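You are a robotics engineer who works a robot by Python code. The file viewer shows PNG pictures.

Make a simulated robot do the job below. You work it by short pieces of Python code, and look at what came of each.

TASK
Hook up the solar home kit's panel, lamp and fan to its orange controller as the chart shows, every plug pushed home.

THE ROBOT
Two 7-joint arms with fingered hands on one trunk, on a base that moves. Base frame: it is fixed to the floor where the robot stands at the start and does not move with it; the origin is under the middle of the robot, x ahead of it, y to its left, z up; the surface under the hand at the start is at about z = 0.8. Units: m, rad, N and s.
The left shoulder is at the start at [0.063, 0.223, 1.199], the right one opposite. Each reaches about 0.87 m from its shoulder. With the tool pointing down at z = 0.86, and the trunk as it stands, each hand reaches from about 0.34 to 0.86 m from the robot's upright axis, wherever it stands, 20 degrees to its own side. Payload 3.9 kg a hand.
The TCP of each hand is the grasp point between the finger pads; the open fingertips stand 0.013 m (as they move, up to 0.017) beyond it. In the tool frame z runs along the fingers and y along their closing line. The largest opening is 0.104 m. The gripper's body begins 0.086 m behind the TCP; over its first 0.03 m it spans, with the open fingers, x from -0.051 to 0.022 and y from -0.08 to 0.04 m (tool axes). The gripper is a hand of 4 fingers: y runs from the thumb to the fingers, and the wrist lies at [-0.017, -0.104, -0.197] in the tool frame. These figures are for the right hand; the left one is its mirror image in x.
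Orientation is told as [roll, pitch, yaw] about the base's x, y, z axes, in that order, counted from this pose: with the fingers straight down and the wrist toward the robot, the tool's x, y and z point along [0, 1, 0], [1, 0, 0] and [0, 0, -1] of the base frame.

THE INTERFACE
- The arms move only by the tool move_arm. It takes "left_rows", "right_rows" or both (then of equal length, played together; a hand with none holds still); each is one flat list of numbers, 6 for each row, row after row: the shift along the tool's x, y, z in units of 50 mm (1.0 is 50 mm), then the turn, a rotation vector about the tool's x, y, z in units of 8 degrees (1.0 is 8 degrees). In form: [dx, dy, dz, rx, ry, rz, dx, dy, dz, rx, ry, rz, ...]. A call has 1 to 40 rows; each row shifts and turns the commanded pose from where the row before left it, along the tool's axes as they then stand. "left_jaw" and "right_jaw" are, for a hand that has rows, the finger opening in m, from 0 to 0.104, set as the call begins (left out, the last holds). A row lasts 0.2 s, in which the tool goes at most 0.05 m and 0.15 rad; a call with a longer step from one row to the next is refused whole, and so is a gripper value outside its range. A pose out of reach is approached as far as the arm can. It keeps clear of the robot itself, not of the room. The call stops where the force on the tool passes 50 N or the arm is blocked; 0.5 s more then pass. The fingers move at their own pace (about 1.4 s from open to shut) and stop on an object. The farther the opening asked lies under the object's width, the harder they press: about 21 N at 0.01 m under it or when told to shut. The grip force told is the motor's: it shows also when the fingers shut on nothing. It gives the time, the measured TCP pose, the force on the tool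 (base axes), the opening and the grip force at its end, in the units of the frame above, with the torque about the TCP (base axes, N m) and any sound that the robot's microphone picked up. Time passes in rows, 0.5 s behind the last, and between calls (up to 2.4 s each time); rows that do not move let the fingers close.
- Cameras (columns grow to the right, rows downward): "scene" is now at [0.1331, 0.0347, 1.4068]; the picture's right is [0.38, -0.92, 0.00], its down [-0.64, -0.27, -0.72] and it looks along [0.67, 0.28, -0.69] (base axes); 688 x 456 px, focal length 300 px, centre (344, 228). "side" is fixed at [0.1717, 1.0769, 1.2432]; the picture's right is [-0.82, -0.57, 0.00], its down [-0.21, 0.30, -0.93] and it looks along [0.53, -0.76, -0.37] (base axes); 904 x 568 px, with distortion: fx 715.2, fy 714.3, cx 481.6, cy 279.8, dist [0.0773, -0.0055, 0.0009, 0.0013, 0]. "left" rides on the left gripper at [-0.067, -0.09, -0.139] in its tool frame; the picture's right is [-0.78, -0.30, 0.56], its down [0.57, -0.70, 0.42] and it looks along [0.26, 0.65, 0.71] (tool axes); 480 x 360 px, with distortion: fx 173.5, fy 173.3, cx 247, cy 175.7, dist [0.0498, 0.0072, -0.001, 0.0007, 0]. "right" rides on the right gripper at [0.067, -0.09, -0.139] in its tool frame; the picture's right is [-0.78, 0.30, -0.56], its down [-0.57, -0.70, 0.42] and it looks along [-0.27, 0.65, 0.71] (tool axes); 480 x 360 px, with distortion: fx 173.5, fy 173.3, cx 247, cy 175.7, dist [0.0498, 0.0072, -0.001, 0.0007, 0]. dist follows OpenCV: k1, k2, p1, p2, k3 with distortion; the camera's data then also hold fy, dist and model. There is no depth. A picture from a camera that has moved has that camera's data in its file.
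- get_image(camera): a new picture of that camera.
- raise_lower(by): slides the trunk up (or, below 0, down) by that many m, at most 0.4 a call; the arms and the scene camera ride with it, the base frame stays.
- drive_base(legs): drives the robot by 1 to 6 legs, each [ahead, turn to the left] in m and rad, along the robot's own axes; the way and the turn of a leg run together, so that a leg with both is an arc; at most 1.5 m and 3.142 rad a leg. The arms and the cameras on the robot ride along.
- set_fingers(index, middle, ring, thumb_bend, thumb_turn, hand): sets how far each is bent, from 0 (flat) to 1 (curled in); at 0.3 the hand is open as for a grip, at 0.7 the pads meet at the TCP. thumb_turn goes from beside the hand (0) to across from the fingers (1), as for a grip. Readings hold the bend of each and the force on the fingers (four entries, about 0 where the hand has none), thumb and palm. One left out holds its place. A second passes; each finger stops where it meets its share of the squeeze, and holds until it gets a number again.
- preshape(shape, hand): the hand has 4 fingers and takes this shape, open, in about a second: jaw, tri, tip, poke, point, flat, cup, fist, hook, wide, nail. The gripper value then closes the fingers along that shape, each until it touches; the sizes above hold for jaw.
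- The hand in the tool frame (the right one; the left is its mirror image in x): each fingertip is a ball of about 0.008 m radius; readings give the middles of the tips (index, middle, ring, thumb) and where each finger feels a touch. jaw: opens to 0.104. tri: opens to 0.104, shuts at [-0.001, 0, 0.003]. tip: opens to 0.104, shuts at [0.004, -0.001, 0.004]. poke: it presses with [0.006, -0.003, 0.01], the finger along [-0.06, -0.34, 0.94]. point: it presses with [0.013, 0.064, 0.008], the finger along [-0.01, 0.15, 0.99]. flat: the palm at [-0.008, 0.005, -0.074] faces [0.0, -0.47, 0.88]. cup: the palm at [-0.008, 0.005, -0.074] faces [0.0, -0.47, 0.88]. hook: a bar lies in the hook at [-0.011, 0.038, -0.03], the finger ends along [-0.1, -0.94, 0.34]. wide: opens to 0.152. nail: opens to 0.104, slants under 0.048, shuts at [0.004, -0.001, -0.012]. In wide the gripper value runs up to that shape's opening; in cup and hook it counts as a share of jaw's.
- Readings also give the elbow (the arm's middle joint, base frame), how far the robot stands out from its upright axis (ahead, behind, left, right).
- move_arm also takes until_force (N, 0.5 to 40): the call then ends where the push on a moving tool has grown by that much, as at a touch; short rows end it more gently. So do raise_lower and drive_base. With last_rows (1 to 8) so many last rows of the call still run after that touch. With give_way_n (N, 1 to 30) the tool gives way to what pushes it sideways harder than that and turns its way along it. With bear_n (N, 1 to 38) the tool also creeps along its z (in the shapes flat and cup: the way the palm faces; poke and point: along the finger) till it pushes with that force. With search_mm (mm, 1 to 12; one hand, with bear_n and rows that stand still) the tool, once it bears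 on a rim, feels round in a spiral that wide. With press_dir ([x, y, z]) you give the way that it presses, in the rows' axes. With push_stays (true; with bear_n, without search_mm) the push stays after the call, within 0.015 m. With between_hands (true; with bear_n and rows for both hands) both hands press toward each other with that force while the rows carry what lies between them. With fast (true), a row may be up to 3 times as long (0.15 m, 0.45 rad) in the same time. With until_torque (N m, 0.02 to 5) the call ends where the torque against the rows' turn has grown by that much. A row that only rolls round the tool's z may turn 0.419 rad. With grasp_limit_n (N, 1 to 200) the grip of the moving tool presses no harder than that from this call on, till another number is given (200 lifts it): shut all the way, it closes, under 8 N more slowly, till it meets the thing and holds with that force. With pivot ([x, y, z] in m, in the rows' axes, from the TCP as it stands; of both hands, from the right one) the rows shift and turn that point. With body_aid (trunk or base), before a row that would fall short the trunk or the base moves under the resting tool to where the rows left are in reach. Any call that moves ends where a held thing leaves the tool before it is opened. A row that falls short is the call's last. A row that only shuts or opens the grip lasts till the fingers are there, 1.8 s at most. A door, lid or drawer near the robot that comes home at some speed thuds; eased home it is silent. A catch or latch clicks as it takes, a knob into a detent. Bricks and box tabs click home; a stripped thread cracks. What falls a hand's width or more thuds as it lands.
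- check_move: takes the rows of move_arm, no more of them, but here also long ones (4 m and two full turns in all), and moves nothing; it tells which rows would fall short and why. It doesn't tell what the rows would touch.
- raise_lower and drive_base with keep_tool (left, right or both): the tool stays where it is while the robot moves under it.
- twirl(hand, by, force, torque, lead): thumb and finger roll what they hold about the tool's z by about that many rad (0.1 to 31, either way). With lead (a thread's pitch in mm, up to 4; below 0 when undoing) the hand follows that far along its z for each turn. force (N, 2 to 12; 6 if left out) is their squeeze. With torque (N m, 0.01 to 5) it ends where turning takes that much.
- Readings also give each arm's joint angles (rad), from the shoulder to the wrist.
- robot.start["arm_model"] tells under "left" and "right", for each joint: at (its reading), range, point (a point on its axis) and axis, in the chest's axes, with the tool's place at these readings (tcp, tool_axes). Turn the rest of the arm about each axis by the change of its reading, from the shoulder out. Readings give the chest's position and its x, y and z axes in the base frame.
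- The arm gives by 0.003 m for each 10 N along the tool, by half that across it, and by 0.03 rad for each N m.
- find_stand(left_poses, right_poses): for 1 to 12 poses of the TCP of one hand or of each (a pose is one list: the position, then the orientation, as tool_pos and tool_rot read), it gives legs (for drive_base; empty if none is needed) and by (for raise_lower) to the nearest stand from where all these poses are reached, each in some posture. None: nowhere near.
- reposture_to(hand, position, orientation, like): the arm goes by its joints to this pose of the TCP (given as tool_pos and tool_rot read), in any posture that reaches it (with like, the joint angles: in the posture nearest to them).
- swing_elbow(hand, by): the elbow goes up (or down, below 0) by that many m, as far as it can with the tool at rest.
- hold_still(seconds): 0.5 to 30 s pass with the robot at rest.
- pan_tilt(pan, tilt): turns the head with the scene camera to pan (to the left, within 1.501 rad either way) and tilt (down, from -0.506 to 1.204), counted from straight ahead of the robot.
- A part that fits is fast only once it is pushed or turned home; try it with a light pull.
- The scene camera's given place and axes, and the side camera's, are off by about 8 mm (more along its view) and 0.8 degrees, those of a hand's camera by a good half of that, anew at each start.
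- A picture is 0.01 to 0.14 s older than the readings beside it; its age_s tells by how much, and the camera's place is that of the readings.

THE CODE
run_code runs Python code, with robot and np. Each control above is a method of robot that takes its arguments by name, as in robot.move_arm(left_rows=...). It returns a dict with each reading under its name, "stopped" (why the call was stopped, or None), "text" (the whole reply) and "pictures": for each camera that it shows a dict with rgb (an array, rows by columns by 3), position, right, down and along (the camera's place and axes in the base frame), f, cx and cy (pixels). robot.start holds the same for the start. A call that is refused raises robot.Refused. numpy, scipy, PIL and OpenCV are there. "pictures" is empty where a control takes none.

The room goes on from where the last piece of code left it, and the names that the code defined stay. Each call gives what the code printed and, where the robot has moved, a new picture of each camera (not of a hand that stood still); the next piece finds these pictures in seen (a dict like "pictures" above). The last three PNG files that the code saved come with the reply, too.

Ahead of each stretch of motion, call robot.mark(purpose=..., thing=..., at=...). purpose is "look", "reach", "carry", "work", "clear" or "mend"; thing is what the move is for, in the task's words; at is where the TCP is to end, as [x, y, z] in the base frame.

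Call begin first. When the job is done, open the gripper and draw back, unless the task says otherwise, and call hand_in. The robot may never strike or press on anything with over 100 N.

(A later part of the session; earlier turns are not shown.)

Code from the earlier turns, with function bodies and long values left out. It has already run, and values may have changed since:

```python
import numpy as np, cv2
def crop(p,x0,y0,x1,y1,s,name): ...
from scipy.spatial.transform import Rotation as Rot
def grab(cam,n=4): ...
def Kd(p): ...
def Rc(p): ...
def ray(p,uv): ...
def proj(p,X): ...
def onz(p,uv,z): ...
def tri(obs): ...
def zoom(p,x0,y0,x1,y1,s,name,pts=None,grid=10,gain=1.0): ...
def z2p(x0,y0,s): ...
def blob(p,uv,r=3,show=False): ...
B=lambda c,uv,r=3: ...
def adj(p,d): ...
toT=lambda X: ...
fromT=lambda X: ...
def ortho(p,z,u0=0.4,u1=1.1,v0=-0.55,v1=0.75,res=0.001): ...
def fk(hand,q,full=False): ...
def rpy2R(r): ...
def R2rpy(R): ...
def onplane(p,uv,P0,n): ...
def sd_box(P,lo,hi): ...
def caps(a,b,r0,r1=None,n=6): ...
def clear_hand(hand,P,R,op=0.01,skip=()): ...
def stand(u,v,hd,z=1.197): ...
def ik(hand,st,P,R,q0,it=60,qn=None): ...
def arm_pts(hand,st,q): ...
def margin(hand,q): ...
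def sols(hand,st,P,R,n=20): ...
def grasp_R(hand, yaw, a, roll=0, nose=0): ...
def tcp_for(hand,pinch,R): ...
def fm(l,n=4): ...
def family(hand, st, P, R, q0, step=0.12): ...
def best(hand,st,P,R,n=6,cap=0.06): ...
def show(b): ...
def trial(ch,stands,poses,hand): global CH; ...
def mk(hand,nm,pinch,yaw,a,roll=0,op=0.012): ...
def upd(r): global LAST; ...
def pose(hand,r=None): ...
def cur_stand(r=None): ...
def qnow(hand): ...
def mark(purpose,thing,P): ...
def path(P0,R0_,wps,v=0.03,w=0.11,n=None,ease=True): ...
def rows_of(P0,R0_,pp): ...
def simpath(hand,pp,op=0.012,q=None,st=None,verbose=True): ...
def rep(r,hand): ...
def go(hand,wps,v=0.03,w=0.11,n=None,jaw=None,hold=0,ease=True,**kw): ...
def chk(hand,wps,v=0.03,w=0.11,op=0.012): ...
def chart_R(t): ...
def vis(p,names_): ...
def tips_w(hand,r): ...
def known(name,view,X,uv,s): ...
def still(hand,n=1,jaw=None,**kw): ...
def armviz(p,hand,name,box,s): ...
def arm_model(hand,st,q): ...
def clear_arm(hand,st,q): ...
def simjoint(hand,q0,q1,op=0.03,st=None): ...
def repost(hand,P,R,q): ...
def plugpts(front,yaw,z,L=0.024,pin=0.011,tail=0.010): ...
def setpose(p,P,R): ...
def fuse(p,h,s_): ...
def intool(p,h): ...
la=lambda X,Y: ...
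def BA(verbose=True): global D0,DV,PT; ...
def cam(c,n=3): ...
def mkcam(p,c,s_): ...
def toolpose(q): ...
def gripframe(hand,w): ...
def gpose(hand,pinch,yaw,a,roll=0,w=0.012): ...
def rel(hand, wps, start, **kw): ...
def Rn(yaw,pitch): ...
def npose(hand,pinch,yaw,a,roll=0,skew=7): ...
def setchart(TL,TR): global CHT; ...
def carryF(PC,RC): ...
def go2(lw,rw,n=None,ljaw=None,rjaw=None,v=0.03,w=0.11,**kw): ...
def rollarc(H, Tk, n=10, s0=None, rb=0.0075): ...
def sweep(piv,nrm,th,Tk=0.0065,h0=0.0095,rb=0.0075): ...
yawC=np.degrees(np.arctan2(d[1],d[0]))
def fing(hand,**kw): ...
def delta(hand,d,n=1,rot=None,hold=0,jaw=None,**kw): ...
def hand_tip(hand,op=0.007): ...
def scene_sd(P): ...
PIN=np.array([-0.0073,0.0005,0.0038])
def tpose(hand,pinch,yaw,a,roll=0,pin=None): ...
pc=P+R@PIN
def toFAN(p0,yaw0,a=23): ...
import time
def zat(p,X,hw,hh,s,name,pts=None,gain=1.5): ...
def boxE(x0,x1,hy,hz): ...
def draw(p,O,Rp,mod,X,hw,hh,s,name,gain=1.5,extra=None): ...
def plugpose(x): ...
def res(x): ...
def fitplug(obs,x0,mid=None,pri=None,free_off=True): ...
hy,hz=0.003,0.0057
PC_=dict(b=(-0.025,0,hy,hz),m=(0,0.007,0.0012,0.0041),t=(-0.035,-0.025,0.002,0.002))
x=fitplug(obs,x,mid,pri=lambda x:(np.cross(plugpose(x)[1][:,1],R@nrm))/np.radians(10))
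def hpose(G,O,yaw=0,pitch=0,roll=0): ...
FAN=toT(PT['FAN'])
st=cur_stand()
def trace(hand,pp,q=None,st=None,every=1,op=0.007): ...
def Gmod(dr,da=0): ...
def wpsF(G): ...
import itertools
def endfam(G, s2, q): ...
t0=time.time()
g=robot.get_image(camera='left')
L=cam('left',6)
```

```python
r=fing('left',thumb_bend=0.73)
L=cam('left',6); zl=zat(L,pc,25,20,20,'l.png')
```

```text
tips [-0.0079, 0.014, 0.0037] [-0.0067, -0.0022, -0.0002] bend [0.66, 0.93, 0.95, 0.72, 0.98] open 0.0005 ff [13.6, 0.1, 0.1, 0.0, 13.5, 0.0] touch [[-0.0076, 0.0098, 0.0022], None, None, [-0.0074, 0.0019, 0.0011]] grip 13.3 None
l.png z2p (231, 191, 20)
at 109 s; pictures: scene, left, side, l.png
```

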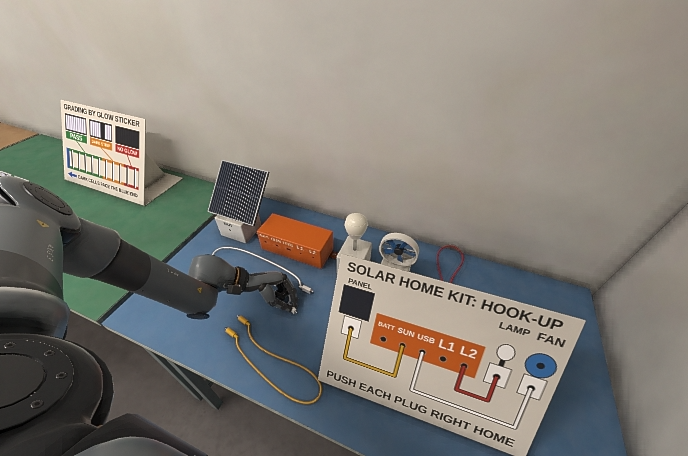

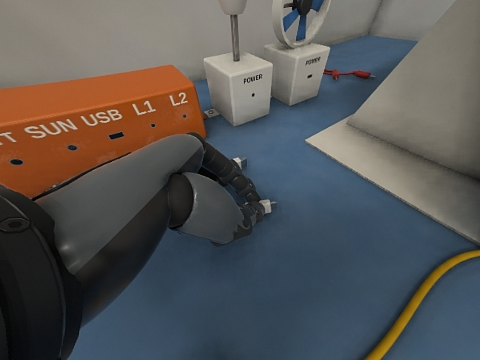

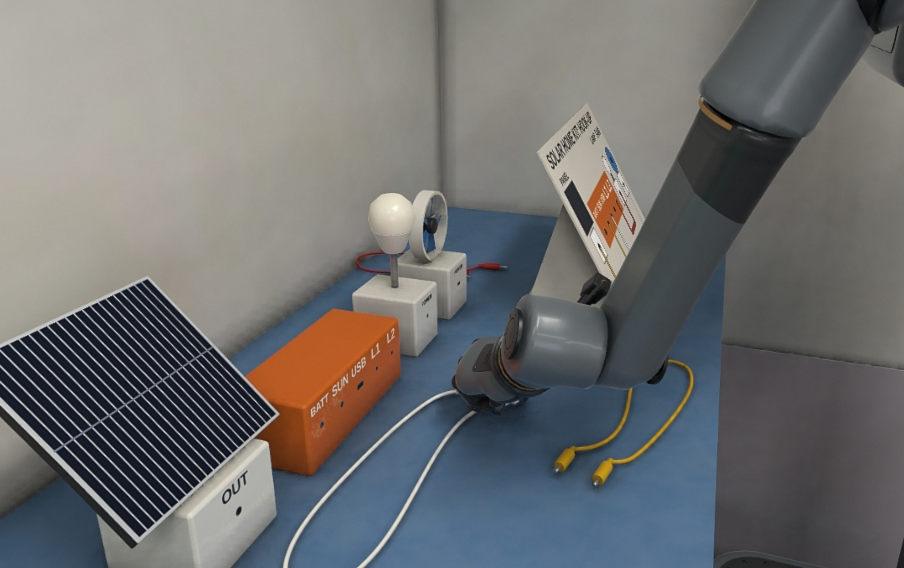

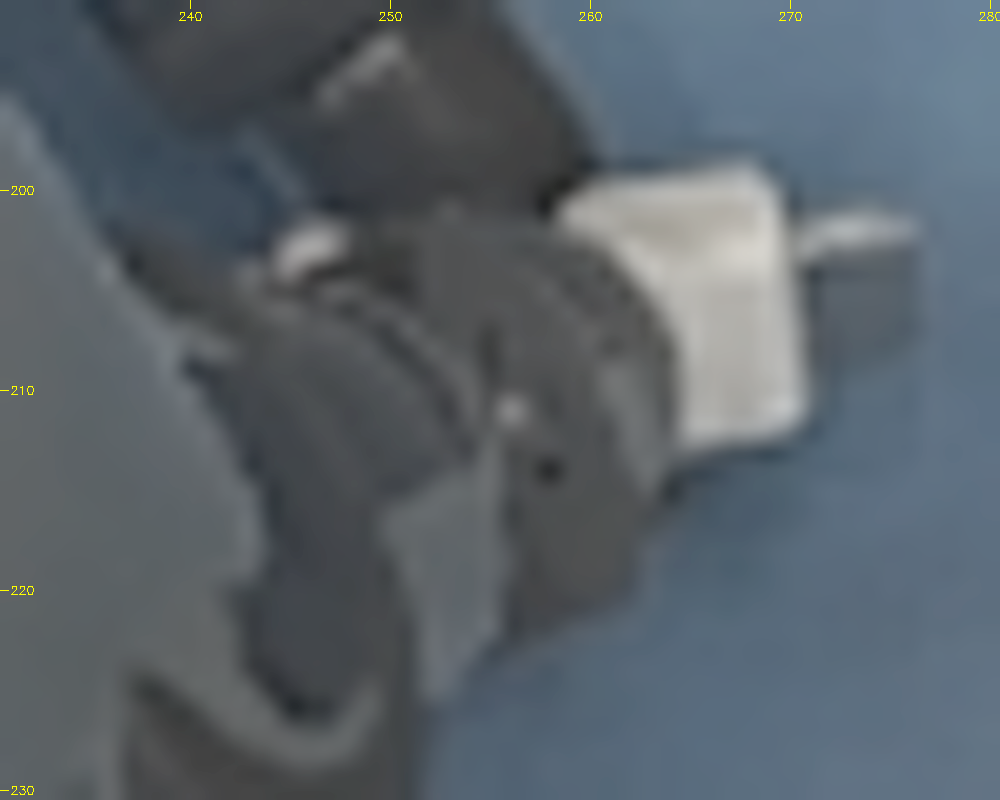

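```python
Sc=cam('scene',6); D=cam('side',4)
zs=zat(Sc,pc,25,22,18,'s.png'); zd=zat(D,pc,45,35,11,'d.png')
P,R=pose('left'); tc=np.array([t for t in r['left_touch'] if t]); mid=P+R@tc.mean(0)
nrm=np.array(r['left_fingertips'][0])-np.array(r['left_fingertips'][3]); nrm/=np.linalg.norm(nrm)
obs=[(L,[0,hy,hz],zl(765,168)),(L,[0,-hy,hz],zl(790,262)),(L,[0,-hy,-hz],zl(806,430)),(L,[0.007,0,0.0041],zl(917,226)),(L,[0,0,0.0041],zl(792,238)),(L,[0.007,-0.0012,-0.0041],zl(922,355),0.6),
 (L,[[0,hy,hz],[-0.02,hy,hz]],zl(600,182)),(L,[[0,-hy,hz],[-0.02,-hy,hz]],zl(670,277)),(L,[[0,-hy,-hz],[-0.02,-hy,-hz]],zl(685,447)),(L,[-0.025,hy,hz],zl(285,228),0.5)]
x=fitplug(obs,x,mid,pri=lambda x:(np.cross(plugpose(x)[1][:,1],R@nrm))/np.radians(8))
O,Rp=plugpose(x); GC=(R.T@(O-P),R.T@Rp); print('pinch in plug',Rp.T@(mid-O),'plug in tool',*GC)
draw(L,O,Rp,PC_,pc,25,20,20,'l.png',extra=P+tc@R.T); draw(D,O,Rp,PC_,pc,45,35,11,'d.png'); draw(Sc,O,Rp,PC_,pc,25,22,18,'s.png')
```

```text
s.png z2p (265, 287, 18)
d.png z2p (475, 360, 11)
[ 651.   272.6  812.3 -118.2    3.4  -13. ] sd [0.6 0.5 1.2 2.2 2.9 2.5] res [ 0.4  0.4  0.1 -0.1 -0.4 -0.4  0.3 -0.1 -0.4  0.1  0.2  0.1  0.7 -0.1 -0.6 -0.1  0.2  0.1 -0.2 -0.5  0.3]
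pinch in plug [-0.0158  0.0002  0.0029] plug in tool [-0.0192  0.0016  0.0118] [[-0.838  -0.0642 -0.5419]
 [-0.2203  0.9483  0.2283]
 [ 0.4993  0.3107 -0.8088]]
l.png z2p (231, 191, 20)
d.png z2p (475, 360, 11)
s.png z2p (265, 287, 18)
at 109 s; pictures: l.png, d.png, s.png
```

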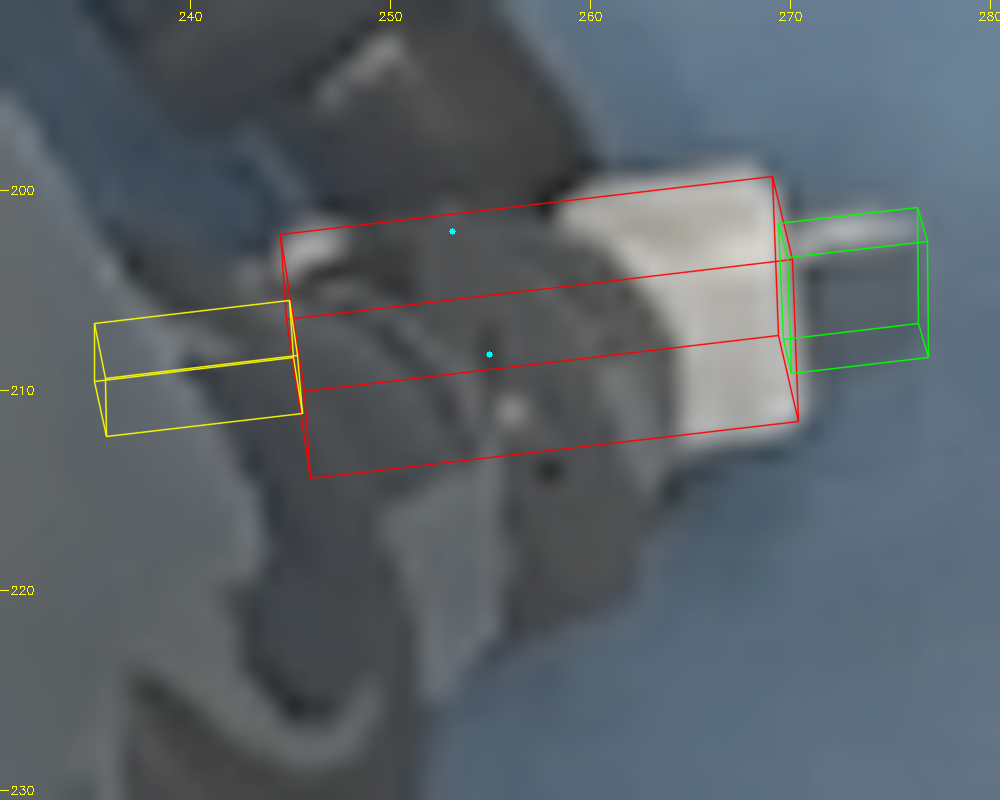

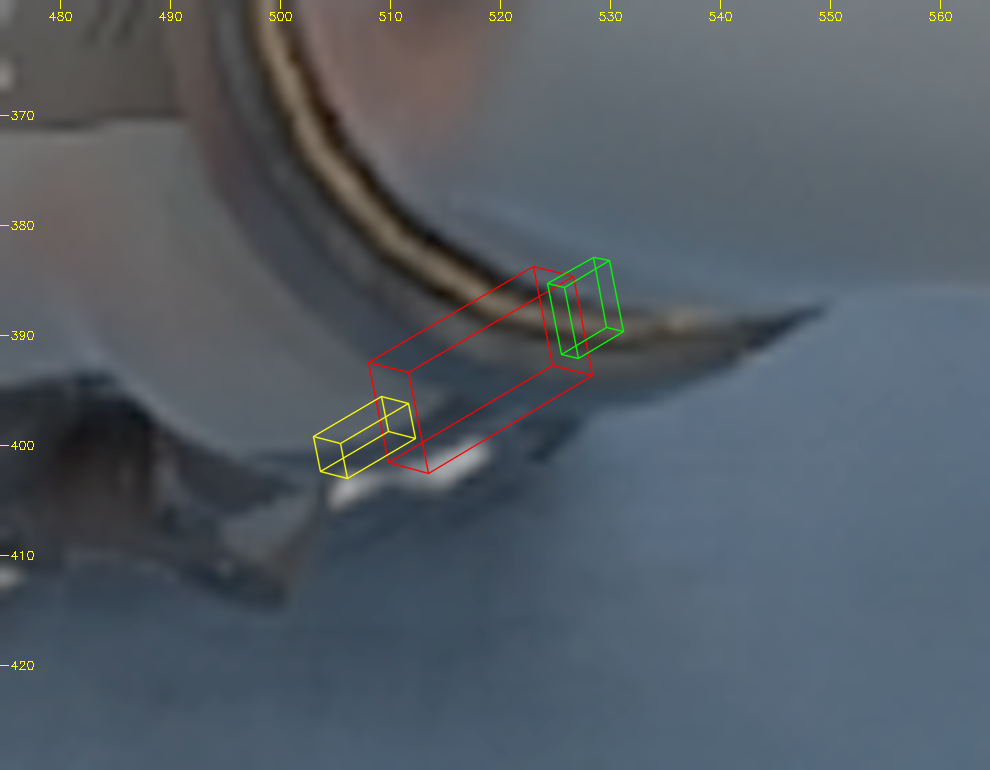

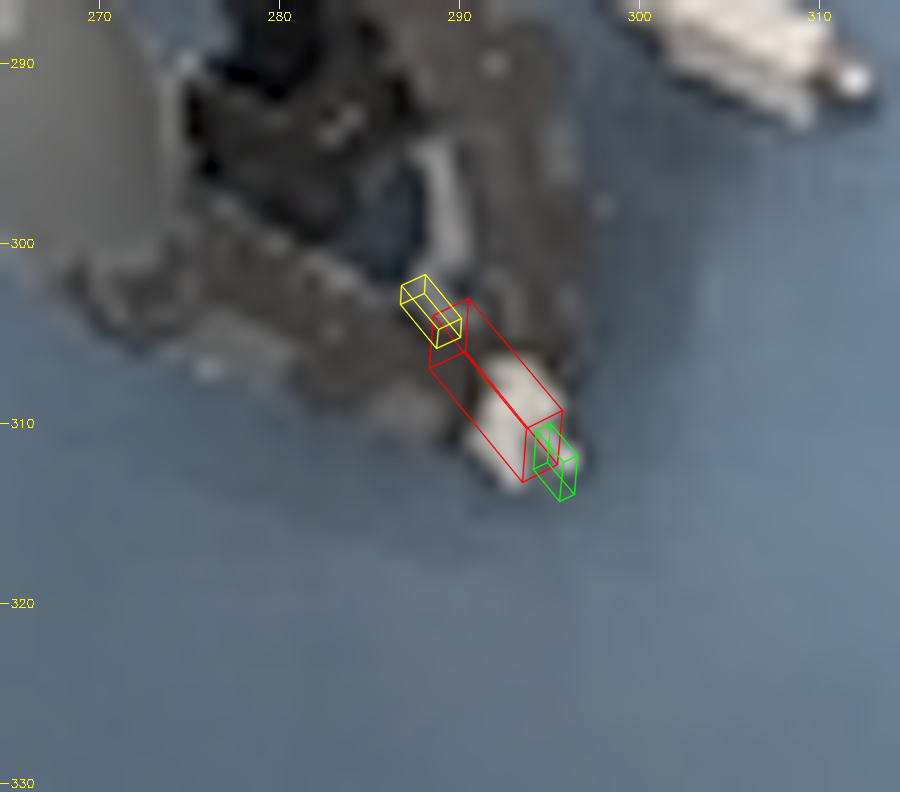

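```python
obs+=[(Sc,[0.007,0,0.003],zs(568,460),0.7),(Sc,[0,-hy,-hz],zs(515,490),0.7),(D,[-0.025,-hy,-hz],zd(435,482),0.5),(D,[-0.035,0,-0.002],zd(340,502),0.5),(D,[[0,-hy,-hz],[-0.025,-hy,-hz]],zd(490,462),0.5)]
x=fitplug(obs,x,mid,pri=lambda x:(np.cross(plugpose(x)[1][:,1],R@nrm))/np.radians(8))
O,Rp=plugpose(x); GC=(R.T@(O-P),R.T@Rp); print('pinch in plug',Rp.T@(mid-O),'plug in tool',*GC)
def Gmod(dr,da=0):
    pin=np.array([-0.0155,0,0.003]); pt=GC[0]+GC[1]@pin
    Rm=GC[1]@Rot.from_euler('x',np.radians(-dr)).as_matrix()@Rot.from_euler('y',np.radians(da)).as_matrix()
    return pt-Rm@pin,Rm
qB=np.array([0.55,0.79,-1.07,1.16,-1.09,0.61,-1.35])
for dr,da in[(0,0),(0,-5),(0,-10),(-8,0),(-8,-6)]:
    G=Gmod(dr,da); print('roll %.0f a %.0f'%(np.degrees(np.arcsin(G[1][2,1])),np.degrees(np.arcsin(G[1][2,0]))))
    for dx in(-0.011,0):
        Pq,Rq=hpose(G,FAN+[dx,0,0],0,0,-90); q,ok=ik('left',st,Pq,Rq,qB)
        print('  ',fm(clear_hand('left',Pq,Rq,0.007),5),ok,np.round(q,2),clear_arm('left',st,q))
```

```text
[ 651.   272.4  812.1 -118.     6.1  -13.7] sd [0.5 0.4 0.9 1.8 2.4 2.4] res [ 0.2  0.5 -0.1 -0.1 -0.  -0.4  0.2 -0.3 -0.5  0.2  0.4 -0.   1.   0.  -0.4 -0.1  0.5  0.1  0.1  0.3 -0.2 -0.1  0.  -0.1 -0.6 -0.7 -0.1 -0.2 -0.5  0.3]
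pinch in plug [-0.0158 -0.0001  0.0038] plug in tool [-0.0192  0.0016  0.012 ] [[-0.8623 -0.0649 -0.5023]
 [-0.2162  0.944   0.2492]
 [ 0.458   0.3235 -0.828 ]]
roll 19 a 27
   thumb/fan 14 wrist/chart 18 curl/chart 18 index/fan 19 cam/lamp 20 True [ 0.75  0.88 -1.28  1.26 -1.31  0.57 -0.88] (0.0071, 'hous/chart')
   thumb/fan 3 index/fan 8 cam/lamp 9 wrist/chart 25 index/table 26 True [ 0.76  0.85 -1.28  1.21 -1.28  0.59 -0.91] (0.0148, 'hous/chart')
roll 19 a 23
   cam/lamp 9 thumb/fan 15 index/fan 19 curl/chart 22 index/table 26 True [ 0.74  0.86 -1.25  1.21 -1.25  0.65 -1.03] (0.0195, 'hous/chart')
   cam/lamp -2 thumb/fan 4 index/fan 8 index/table 26 curl/chart 31 True [ 0.75  0.83 -1.24  1.16 -1.24  0.66 -1.06] (0.0273, 'hous/chart')
roll 19 a 18
   cam/lamp -2 thumb/fan 15 index/fan 19 index/table 26 curl/chart 26 True [ 0.73  0.83 -1.22  1.15 -1.22  0.72 -1.17] (0.0317, 'hous/chart')
   cam/lamp -13 thumb/fan 4 index/fan 8 index/table 26 index/lamp 26 True [ 0.75  0.81 -1.22  1.1  -1.2   0.74 -1.19] (0.0395, 'hous/chart')
roll 12 a 27
   thumb/fan 14 curl/chart 17 index/fan 19 index/table 21 curl/foot 25 True [ 0.61  0.84 -1.14  1.2  -1.14  0.61 -1.14] (0.0319, 'hous/chart')
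   thumb/fan 3 index/fan 8 cam/lamp 16 index/table 21 curl/chart 26 True [ 0.63  0.81 -1.13  1.15 -1.12  0.63 -1.16] (0.0385, 'hous/chart')
roll 12 a 21
   cam/lamp 12 thumb/fan 15 index/fan 19 index/table 21 curl/chart 22 True [ 0.63  0.81 -1.12  1.13 -1.1   0.72 -1.27] (0.0477, 'hous/chart')
   cam/lamp 3 thumb/fan 4 index/fan 8 index/table 21 curl/table 27 True [ 0.65  0.78 -1.11  1.07 -1.09  0.74 -1.29] (0.0545, 'hous/chart')
at 109 s; pictures: none, as the robot has not moved
```

```python
P0,R0_=pose('left')
Pl=P0+[-0.01,0.02,0.09]; Rl=R0_
ql=simpath('left',path(P0,R0_,[(Pl,Rl)]))
Pm,Rm=hpose(GC,[0.755,0.24,0.90],-3,0,-85)
qe,ok=ik('left',st,*hpose(GC,FAN+[-0.011,0,0],0,0,-90),np.array([0.45,0.7,-0.8,1.25,-1.7,0.85,-0.9])); print(qe)
qm,ok=ik('left',st,Pm,Rm,qe); print(ok,qm)
for t in np.linspace(0,1,13):
    q=ql*(1-t)+qm*t; p,r_=fk('left',q); P=st[1]@p+st[0]; R=st[1]@r_
    Rp=R@GC[1]; print('%.2f'%t,'plug',np.round(P+R@GC[0],3),'dir',np.round(Rp[:,0],2),'toolz',np.round(R[:,2],2),clear_arm('left',st,q),fm(clear_hand('left',P,R,0.007),2))
```

```text
left rows 6 fail 0 arm (0.1141, 'hous/table', 0) hand (0.010306058257069659, 'thumb', 'table', 0) margin 0.38 q [ 1.15  1.56 -2.19  1.73  0.6   0.51  1.37] elbow [0.37  0.466 1.337]
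[ 0.4776  0.7206 -0.7769  1.2438 -1.7153  0.834  -0.8632]
True [ 0.2675  1.1227 -0.5938  1.4232 -1.4582  0.9656 -1.1385]
0.00 plug [0.641 0.292 0.902] dir [-0.47 -0.88  0.11] toolz [-0.15 -0.54 -0.83] (0.1878, 'hous/table') thumb/table 93 index/table 93
0.08 plug [0.643 0.267 0.899] dir [-0.72 -0.69 -0.11] toolz [-0.11 -0.41 -0.91] (0.185, 'hous/table') thumb/table 91 index/table 95
0.17 plug [0.647 0.247 0.896] dir [-0.84 -0.43 -0.34] toolz [-0.   -0.31 -0.95] (0.1829, 'hous/table') thumb/table 89 index/table 95
0.25 plug [0.656 0.231 0.893] dir [-0.81 -0.15 -0.57] toolz [ 0.15 -0.25 -0.96] (0.1817, 'hous/table') index/chart 72 palm/chart 76
0.33 plug [0.668 0.217 0.891] dir [-0.65  0.1  -0.76] toolz [ 0.32 -0.25 -0.91] (0.175, 'hous/chart') curl/chart 53 index/chart 55
0.42 plug [0.683 0.206 0.892] dir [-0.39  0.29 -0.87] toolz [ 0.48 -0.29 -0.83] (0.1569, 'hous/chart') curl/chart 37 palm/chart 42
0.50 plug [0.699 0.197 0.895] dir [-0.08  0.41 -0.91] toolz [ 0.59 -0.36 -0.72] (0.1431, 'hous/chart') curl/chart 25 palm/chart 28
0.58 plug [0.715 0.191 0.899] dir [ 0.24  0.46 -0.86] toolz [ 0.66 -0.46 -0.59] (0.1338, 'hous/chart') curl/chart 21 palm/chart 25
0.67 plug [0.729 0.189 0.904] dir [ 0.53  0.44 -0.73] toolz [ 0.68 -0.56 -0.48] (0.129, 'hous/chart') curl/chart 28 palm/chart 33
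0.75 plug [0.741 0.191 0.908] dir [ 0.76  0.37 -0.54] toolz [ 0.65 -0.66 -0.39] (0.1287, 'hous/chart') curl/chart 45 palm/chart 49
0.83 plug [0.749 0.2   0.91 ] dir [ 0.91  0.25 -0.34] toolz [ 0.58 -0.74 -0.34] (0.1329, 'hous/chart') curl/chart 68 thumb/lamp 72
0.92 plug [0.754 0.216 0.907] dir [ 0.98  0.11 -0.15] toolz [ 0.5  -0.79 -0.34] (0.1416, 'hous/chart') index/lamp 67 thumb/lamp 69
1.00 plug [0.755 0.24  0.9  ] dir [ 1.   -0.05  0.  ] toolz [ 0.42 -0.82 -0.39] (0.1551, 'hous/chart') index/lamp 66 thumb/lamp 67
at 109 s; pictures: none, as the robot has not moved
```

```python
def Gid(a,roll,nose=-4):
    # plug in tool for a square pinch at y=0
    Rm=np.array([[-1,0,0],[0,1,0],[0,0,-1.]])@Rot.from_euler('z',np.radians(nose)).as_matrix()@Rot.from_euler('x',np.radians(-roll)).as_matrix()@Rot.from_euler('y',np.radians(a)).as_matrix()
    return np.array([-0.0075,0.0,0.0035])-Rm@np.array([-0.0155,0,0.002]),Rm
print(Gid(27,19)[1],GC[1])
for roll in(-2,2,6):
  for a in(14,18,22,26):
    G=Gid(a,roll); out=[]
    Pq,Rq=hpose(G,FAN+[-0.010,0,0],0,0,-90); Ph,Rh=hpose(G,FAN,0,0,-90)
    for q0 in([0.55,0.82,-1.,1.46,1.79,-0.57,2.19],[0.2,0.21,-0.16,1.42,1.05,-1.18,2.07],[0.95,0.9,-1.5,1.4,2.55,-0.38,1.8]):
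        q,ok=ik('left',st,Pq,Rq,q0); out.append((ok,round(q[4],1),round(q[5],1),int(clear_arm('left',st,q)[0]*1000)))
    ch=[c for c in clear_hand('left',Ph,Rh,0.002) if c[2]!='fan']
    print(roll,a,'%.0f %.0f'%(np.degrees(np.arcsin(G[1][2,1])),np.degrees(np.arcsin(G[1][2,0]))),out,fm(ch,4))
```

```text
[[-0.8785 -0.066  -0.4731]
 [-0.2096  0.9432  0.2577]
 [ 0.4293  0.3256 -0.8425]] [[-0.8623 -0.0649 -0.5023]
 [-0.2162  0.944   0.2492]
 [ 0.458   0.3235 -0.828 ]]
-2 14 -2 14 [(True, np.float64(2.0), np.float64(-0.8), 55), (True, np.float64(1.3), np.float64(-1.3), 41), (True, np.float64(2.5), np.float64(-0.7), 57)] curl/table 1 index/table 6 curl/foot 6 palm/table 7
-2 18 -2 18 [(True, np.float64(2.0), np.float64(-0.7), 41), (True, np.float64(1.2), np.float64(-1.2), 34), (True, np.float64(2.5), np.float64(-0.6), 55)] curl/table 1 curl/foot 4 index/table 6 palm/table 7
-2 22 -2 22 [(True, np.float64(1.9), np.float64(-0.6), 27), (True, np.float64(1.2), np.float64(-1.2), 26), (True, np.float64(2.5), np.float64(-0.5), 43)] curl/table 1 curl/foot 3 palm/foot 6 index/table 6
-2 26 -2 26 [(True, np.float64(1.9), np.float64(-0.5), 12), (True, np.float64(1.1), np.float64(-1.1), 15), (True, np.float64(2.6), np.float64(-0.4), 31)] curl/table 1 curl/foot 2 palm/foot 5 index/table 6
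2 14 2 14 [(True, np.float64(1.9), np.float64(-0.8), 39), (True, np.float64(1.2), np.float64(-1.3), 31), (True, np.float64(2.5), np.float64(-0.6), 50)] curl/table 7 index/table 11 curl/foot 11 cam/lamp 13
2 18 2 18 [(True, np.float64(1.9), np.float64(-0.7), 26), (True, np.float64(1.1), np.float64(-1.2), 23), (True, np.float64(2.5), np.float64(-0.5), 40)] curl/table 7 curl/foot 9 index/table 11 palm/foot 13
2 22 2 22 [(True, np.float64(1.8), np.float64(-0.6), 12), (True, np.float64(1.1), np.float64(-1.2), 15), (True, np.float64(2.5), np.float64(-0.4), 28)] curl/table 7 curl/foot 8 index/table 11 palm/foot 12
2 26 2 26 [(True, np.float64(1.8), np.float64(-0.5), -1), (True, np.float64(1.0), np.float64(-1.1), 3), (True, np.float64(2.5), np.float64(-0.3), 16)] curl/table 7 curl/foot 8 index/table 11 palm/foot 11
6 14 6 14 [(True, np.float64(1.8), np.float64(-0.8), 25), (True, np.float64(1.1), np.float64(-1.3), 20), (True, np.float64(2.5), np.float64(-0.6), 37)] cam/lamp 5 curl/table 13 index/table 13 curl/foot 16
6 18 6 18 [(True, np.float64(1.8), np.float64(-0.7), 12), (True, np.float64(1.1), np.float64(-1.2), 12), (True, np.float64(2.5), np.float64(-0.5), 26)] cam/lamp 13 curl/table 13 index/table 13 curl/foot 15
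6 22 6 22 [(True, np.float64(1.7), np.float64(-0.6), 0), (True, np.float64(1.0), np.float64(-1.2), 3), (True, np.float64(2.5), np.float64(-0.4), 14)] curl/table 13 index/table 13 curl/foot 14 palm/foot 18
6 26 6 26 [(True, np.float64(1.6), np.float64(-0.5), -13), (True, np.float64(1.0), np.float64(-1.2), -8), (True, np.float64(2.5), np.float64(-0.3), 2)] curl/table 13 index/table 13 curl/foot 14 palm/foot 17
at 109 s; pictures: none, as the robot has not moved
```

```python
mark('mend','white lead, small plug',pose('left')[0])
r=fing('left',thumb_bend=0.70)
r=fing('left',thumb_bend=0.706)
L=cam('left',6); zl=zat(L,pc,25,20,20,'l.png')
```

```text
tips [-0.0079, 0.014, 0.0037] [-0.0071, -0.0107, 0.0033] bend [0.65, 0.93, 0.95, 0.69, 0.97] open 0.0093 ff [0.0, 0.0, 0.0, 0.0, 0.2, 0.0] touch None grip 0.1 None
tips [-0.0085, 0.0144, 0.0049] [-0.0064, -0.0096, 0.0023] bend [0.65, 0.93, 0.95, 0.7, 0.97] open 0.0087 ff [0.2, 0.0, 0.0, 0.0, 0.1, 0.1] touch None grip 0.1 None
l.png z2p (231, 191, 20)
at 111 s; pictures: scene, left, side, l.png
```

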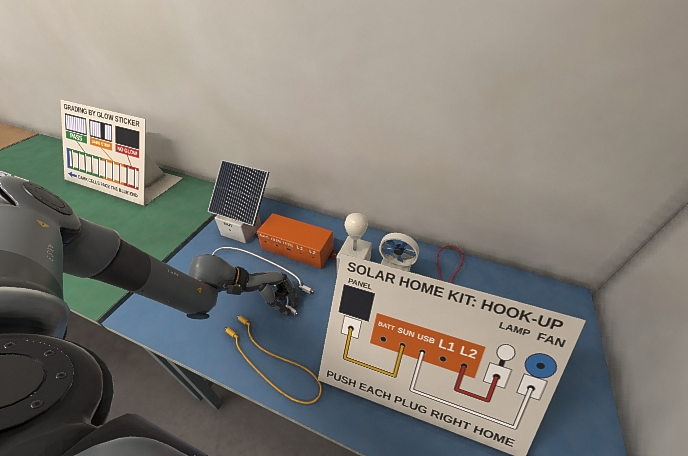

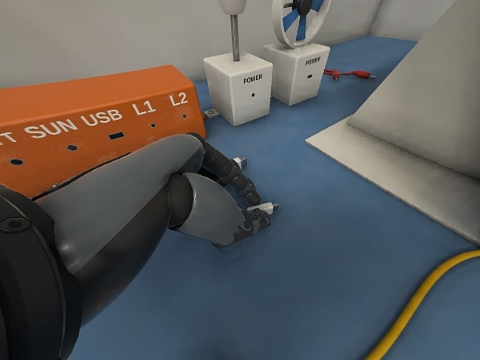

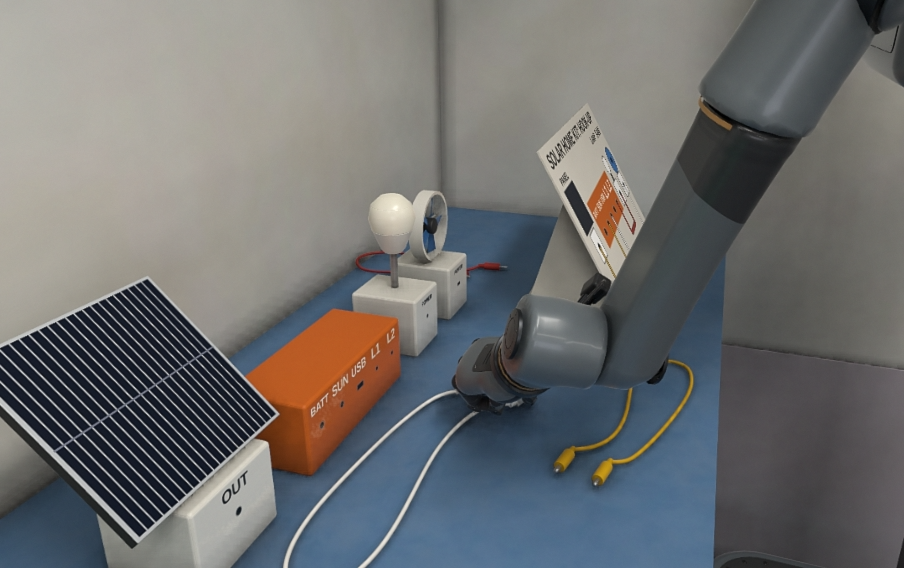

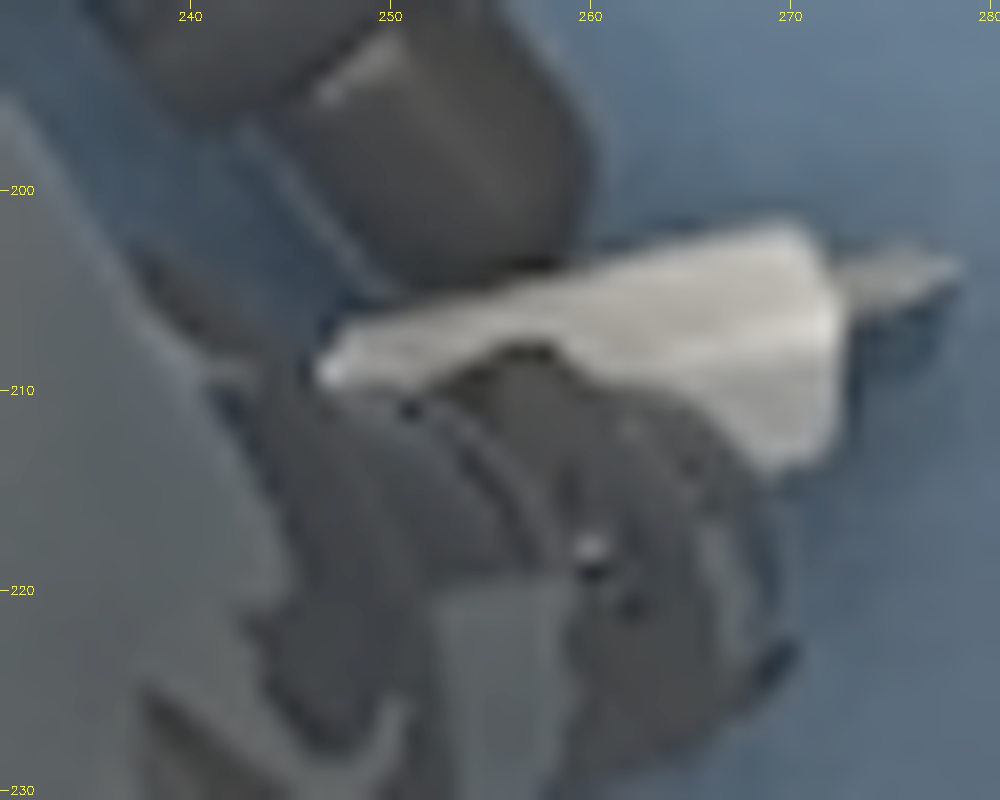

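```python
r=delta('left',[0,0,-0.004],n=3,until_force=1.5)
r=fing('left',index=0.80)
L=cam('left',6); zl=zat(L,pc,25,20,20,'l.png'); print(pose('left'))
```

```text
t 112.3 stopped stopped in row 3 (left hand): the force on the tool changed by as much as was asked; the commanded pose now lies on the row's line, as far along as the tool got left P [0.6535 0.2957 0.8097] F [-1.  -1.7  2.1] M [-0.03  0.09  0.  ] open 0.0084 grip 2.0 q [0.92, 1.295, -2.054, 1.511, 0.82, 0.525, 1.182] elbow [0.411 0.45  1.263] ff [0.3, 0.0, 0.1, 0.1, 3.0, 0.0]
   ['left_touch: [[-0.0081, 0.0068, 0.004], -, -, [0.0, -0.011, 0.0122]]', "left joints allow a turn about the tool's z of: [1.047, -0.349]"]
tips [-0.0076, 0.0104, 0.0031] [-0.0068, -0.0097, 0.0036] bend [0.68, 0.93, 0.95, 0.7, 0.98] open 0.0048 ff [6.4, 0.0, 0.0, 0.0, 10.0, 0.0] touch [[-0.0064, 0.006, 0.0042], None, None, [-0.005, -0.0062, 0.0071]] grip 8.1 None
l.png z2p (232, 190, 20)
(array([0.6531, 0.2959, 0.81  ]), array([[ 0.2184,  0.9637, -0.1538],
       [ 0.7965, -0.2671, -0.5425],
       [-0.5638, -0.004 , -0.8259]]))
at 114 s; pictures: scene, left, side, l.png
```

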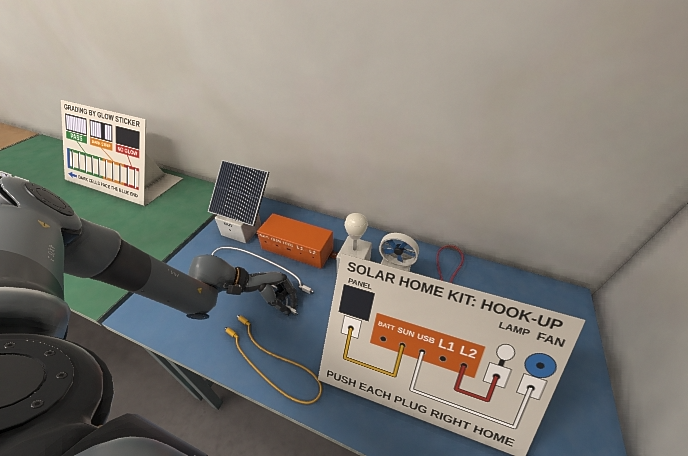

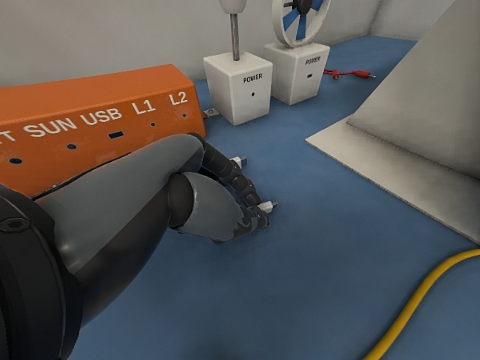

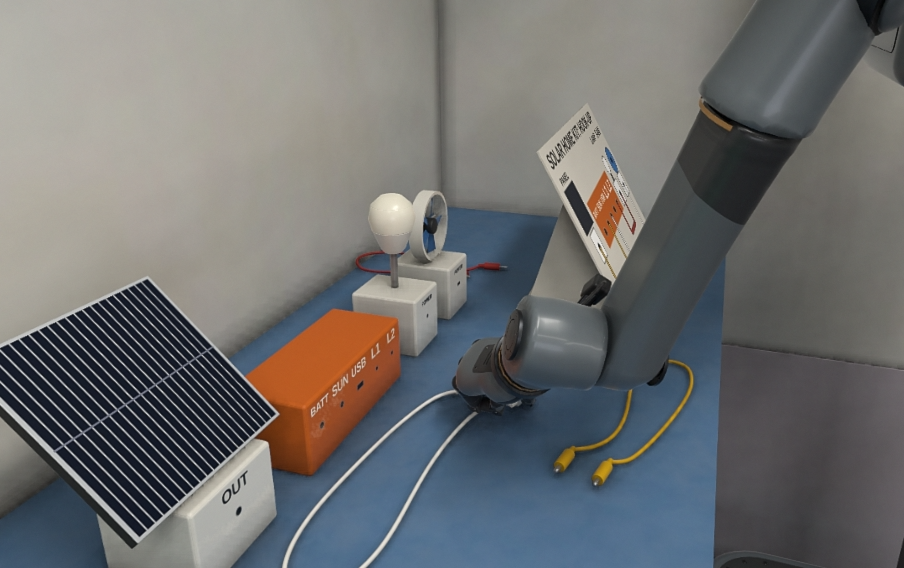

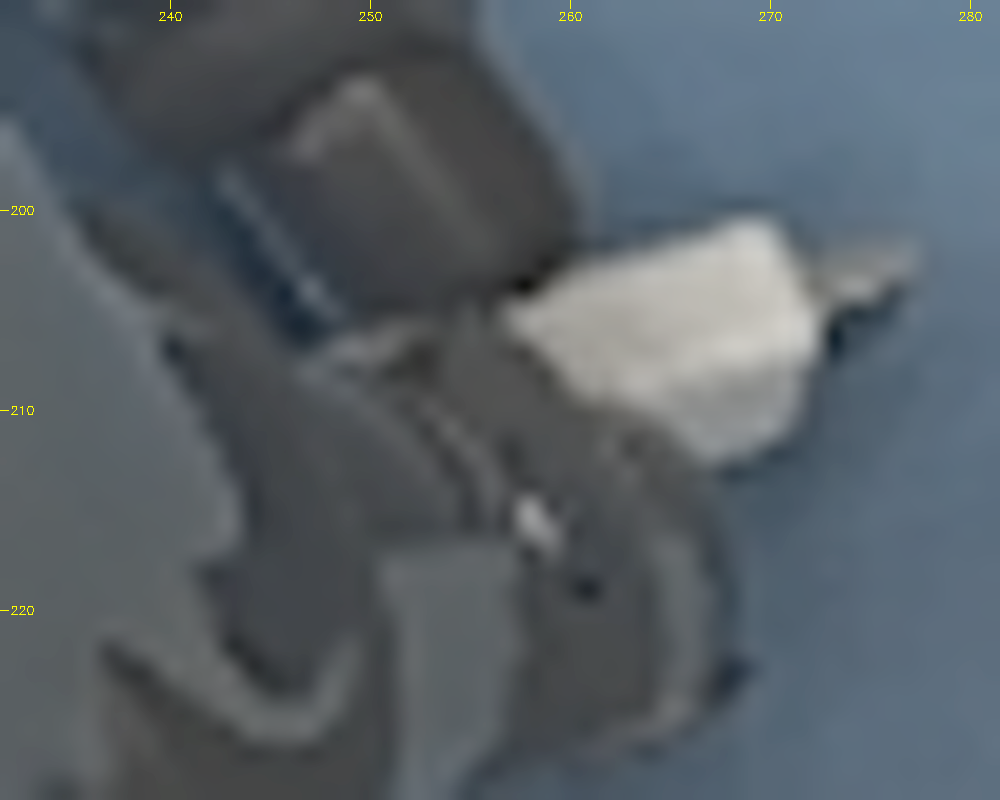

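```python
P,R=pose('left'); pcn=P+R@PIN; print(pcn)
r=go('left',[tpose('left',pcn+[0,0,-0.0003],yawC,12)],w=0.09,until_force=8)
L=cam('left',6); Sc=cam('scene',6); D=cam('side',4)
zl=zat(L,pc,25,20,20,'l.png');zs=zat(Sc,pc,25,22,18,'s.png'); zd=zat(D,pc,45,35,11,'d.png'); print(r['left_fingertips'])
```

```text
[0.6514 0.2879 0.811 ]
t 115.8 stopped None left P [0.6536 0.2934 0.8119] F [-0.7 -1.4  2.5] M [-0.05  0.    0.01] open 0.0048 grip 8.4 q [0.18, 1.328, -1.002, 1.815, 0.744, -0.215, 0.698] elbow [0.306 0.467 1.218] ff [7.1, 0.1, 0.0, 0.1, 8.7, 0.1]
   ['left_touch: [[-0.0071, 0.0075, 0.0055], -, -, [-0.0036, -0.0031, 0.0052]]', "left joints allow a turn about the tool's z of: [0.0, -2.793]"]
l.png z2p (230, 189, 20)
s.png z2p (265, 287, 18)
d.png z2p (475, 360, 11)
[[-0.0082, 0.0119, 0.0039], [0.0115, -0.0036, -0.0456], [0.0297, -0.0062, -0.0543], [-0.0052, -0.0079, 0.0041]]
at 116 s; pictures: scene, left, side, l.png, s.png, d.png
```

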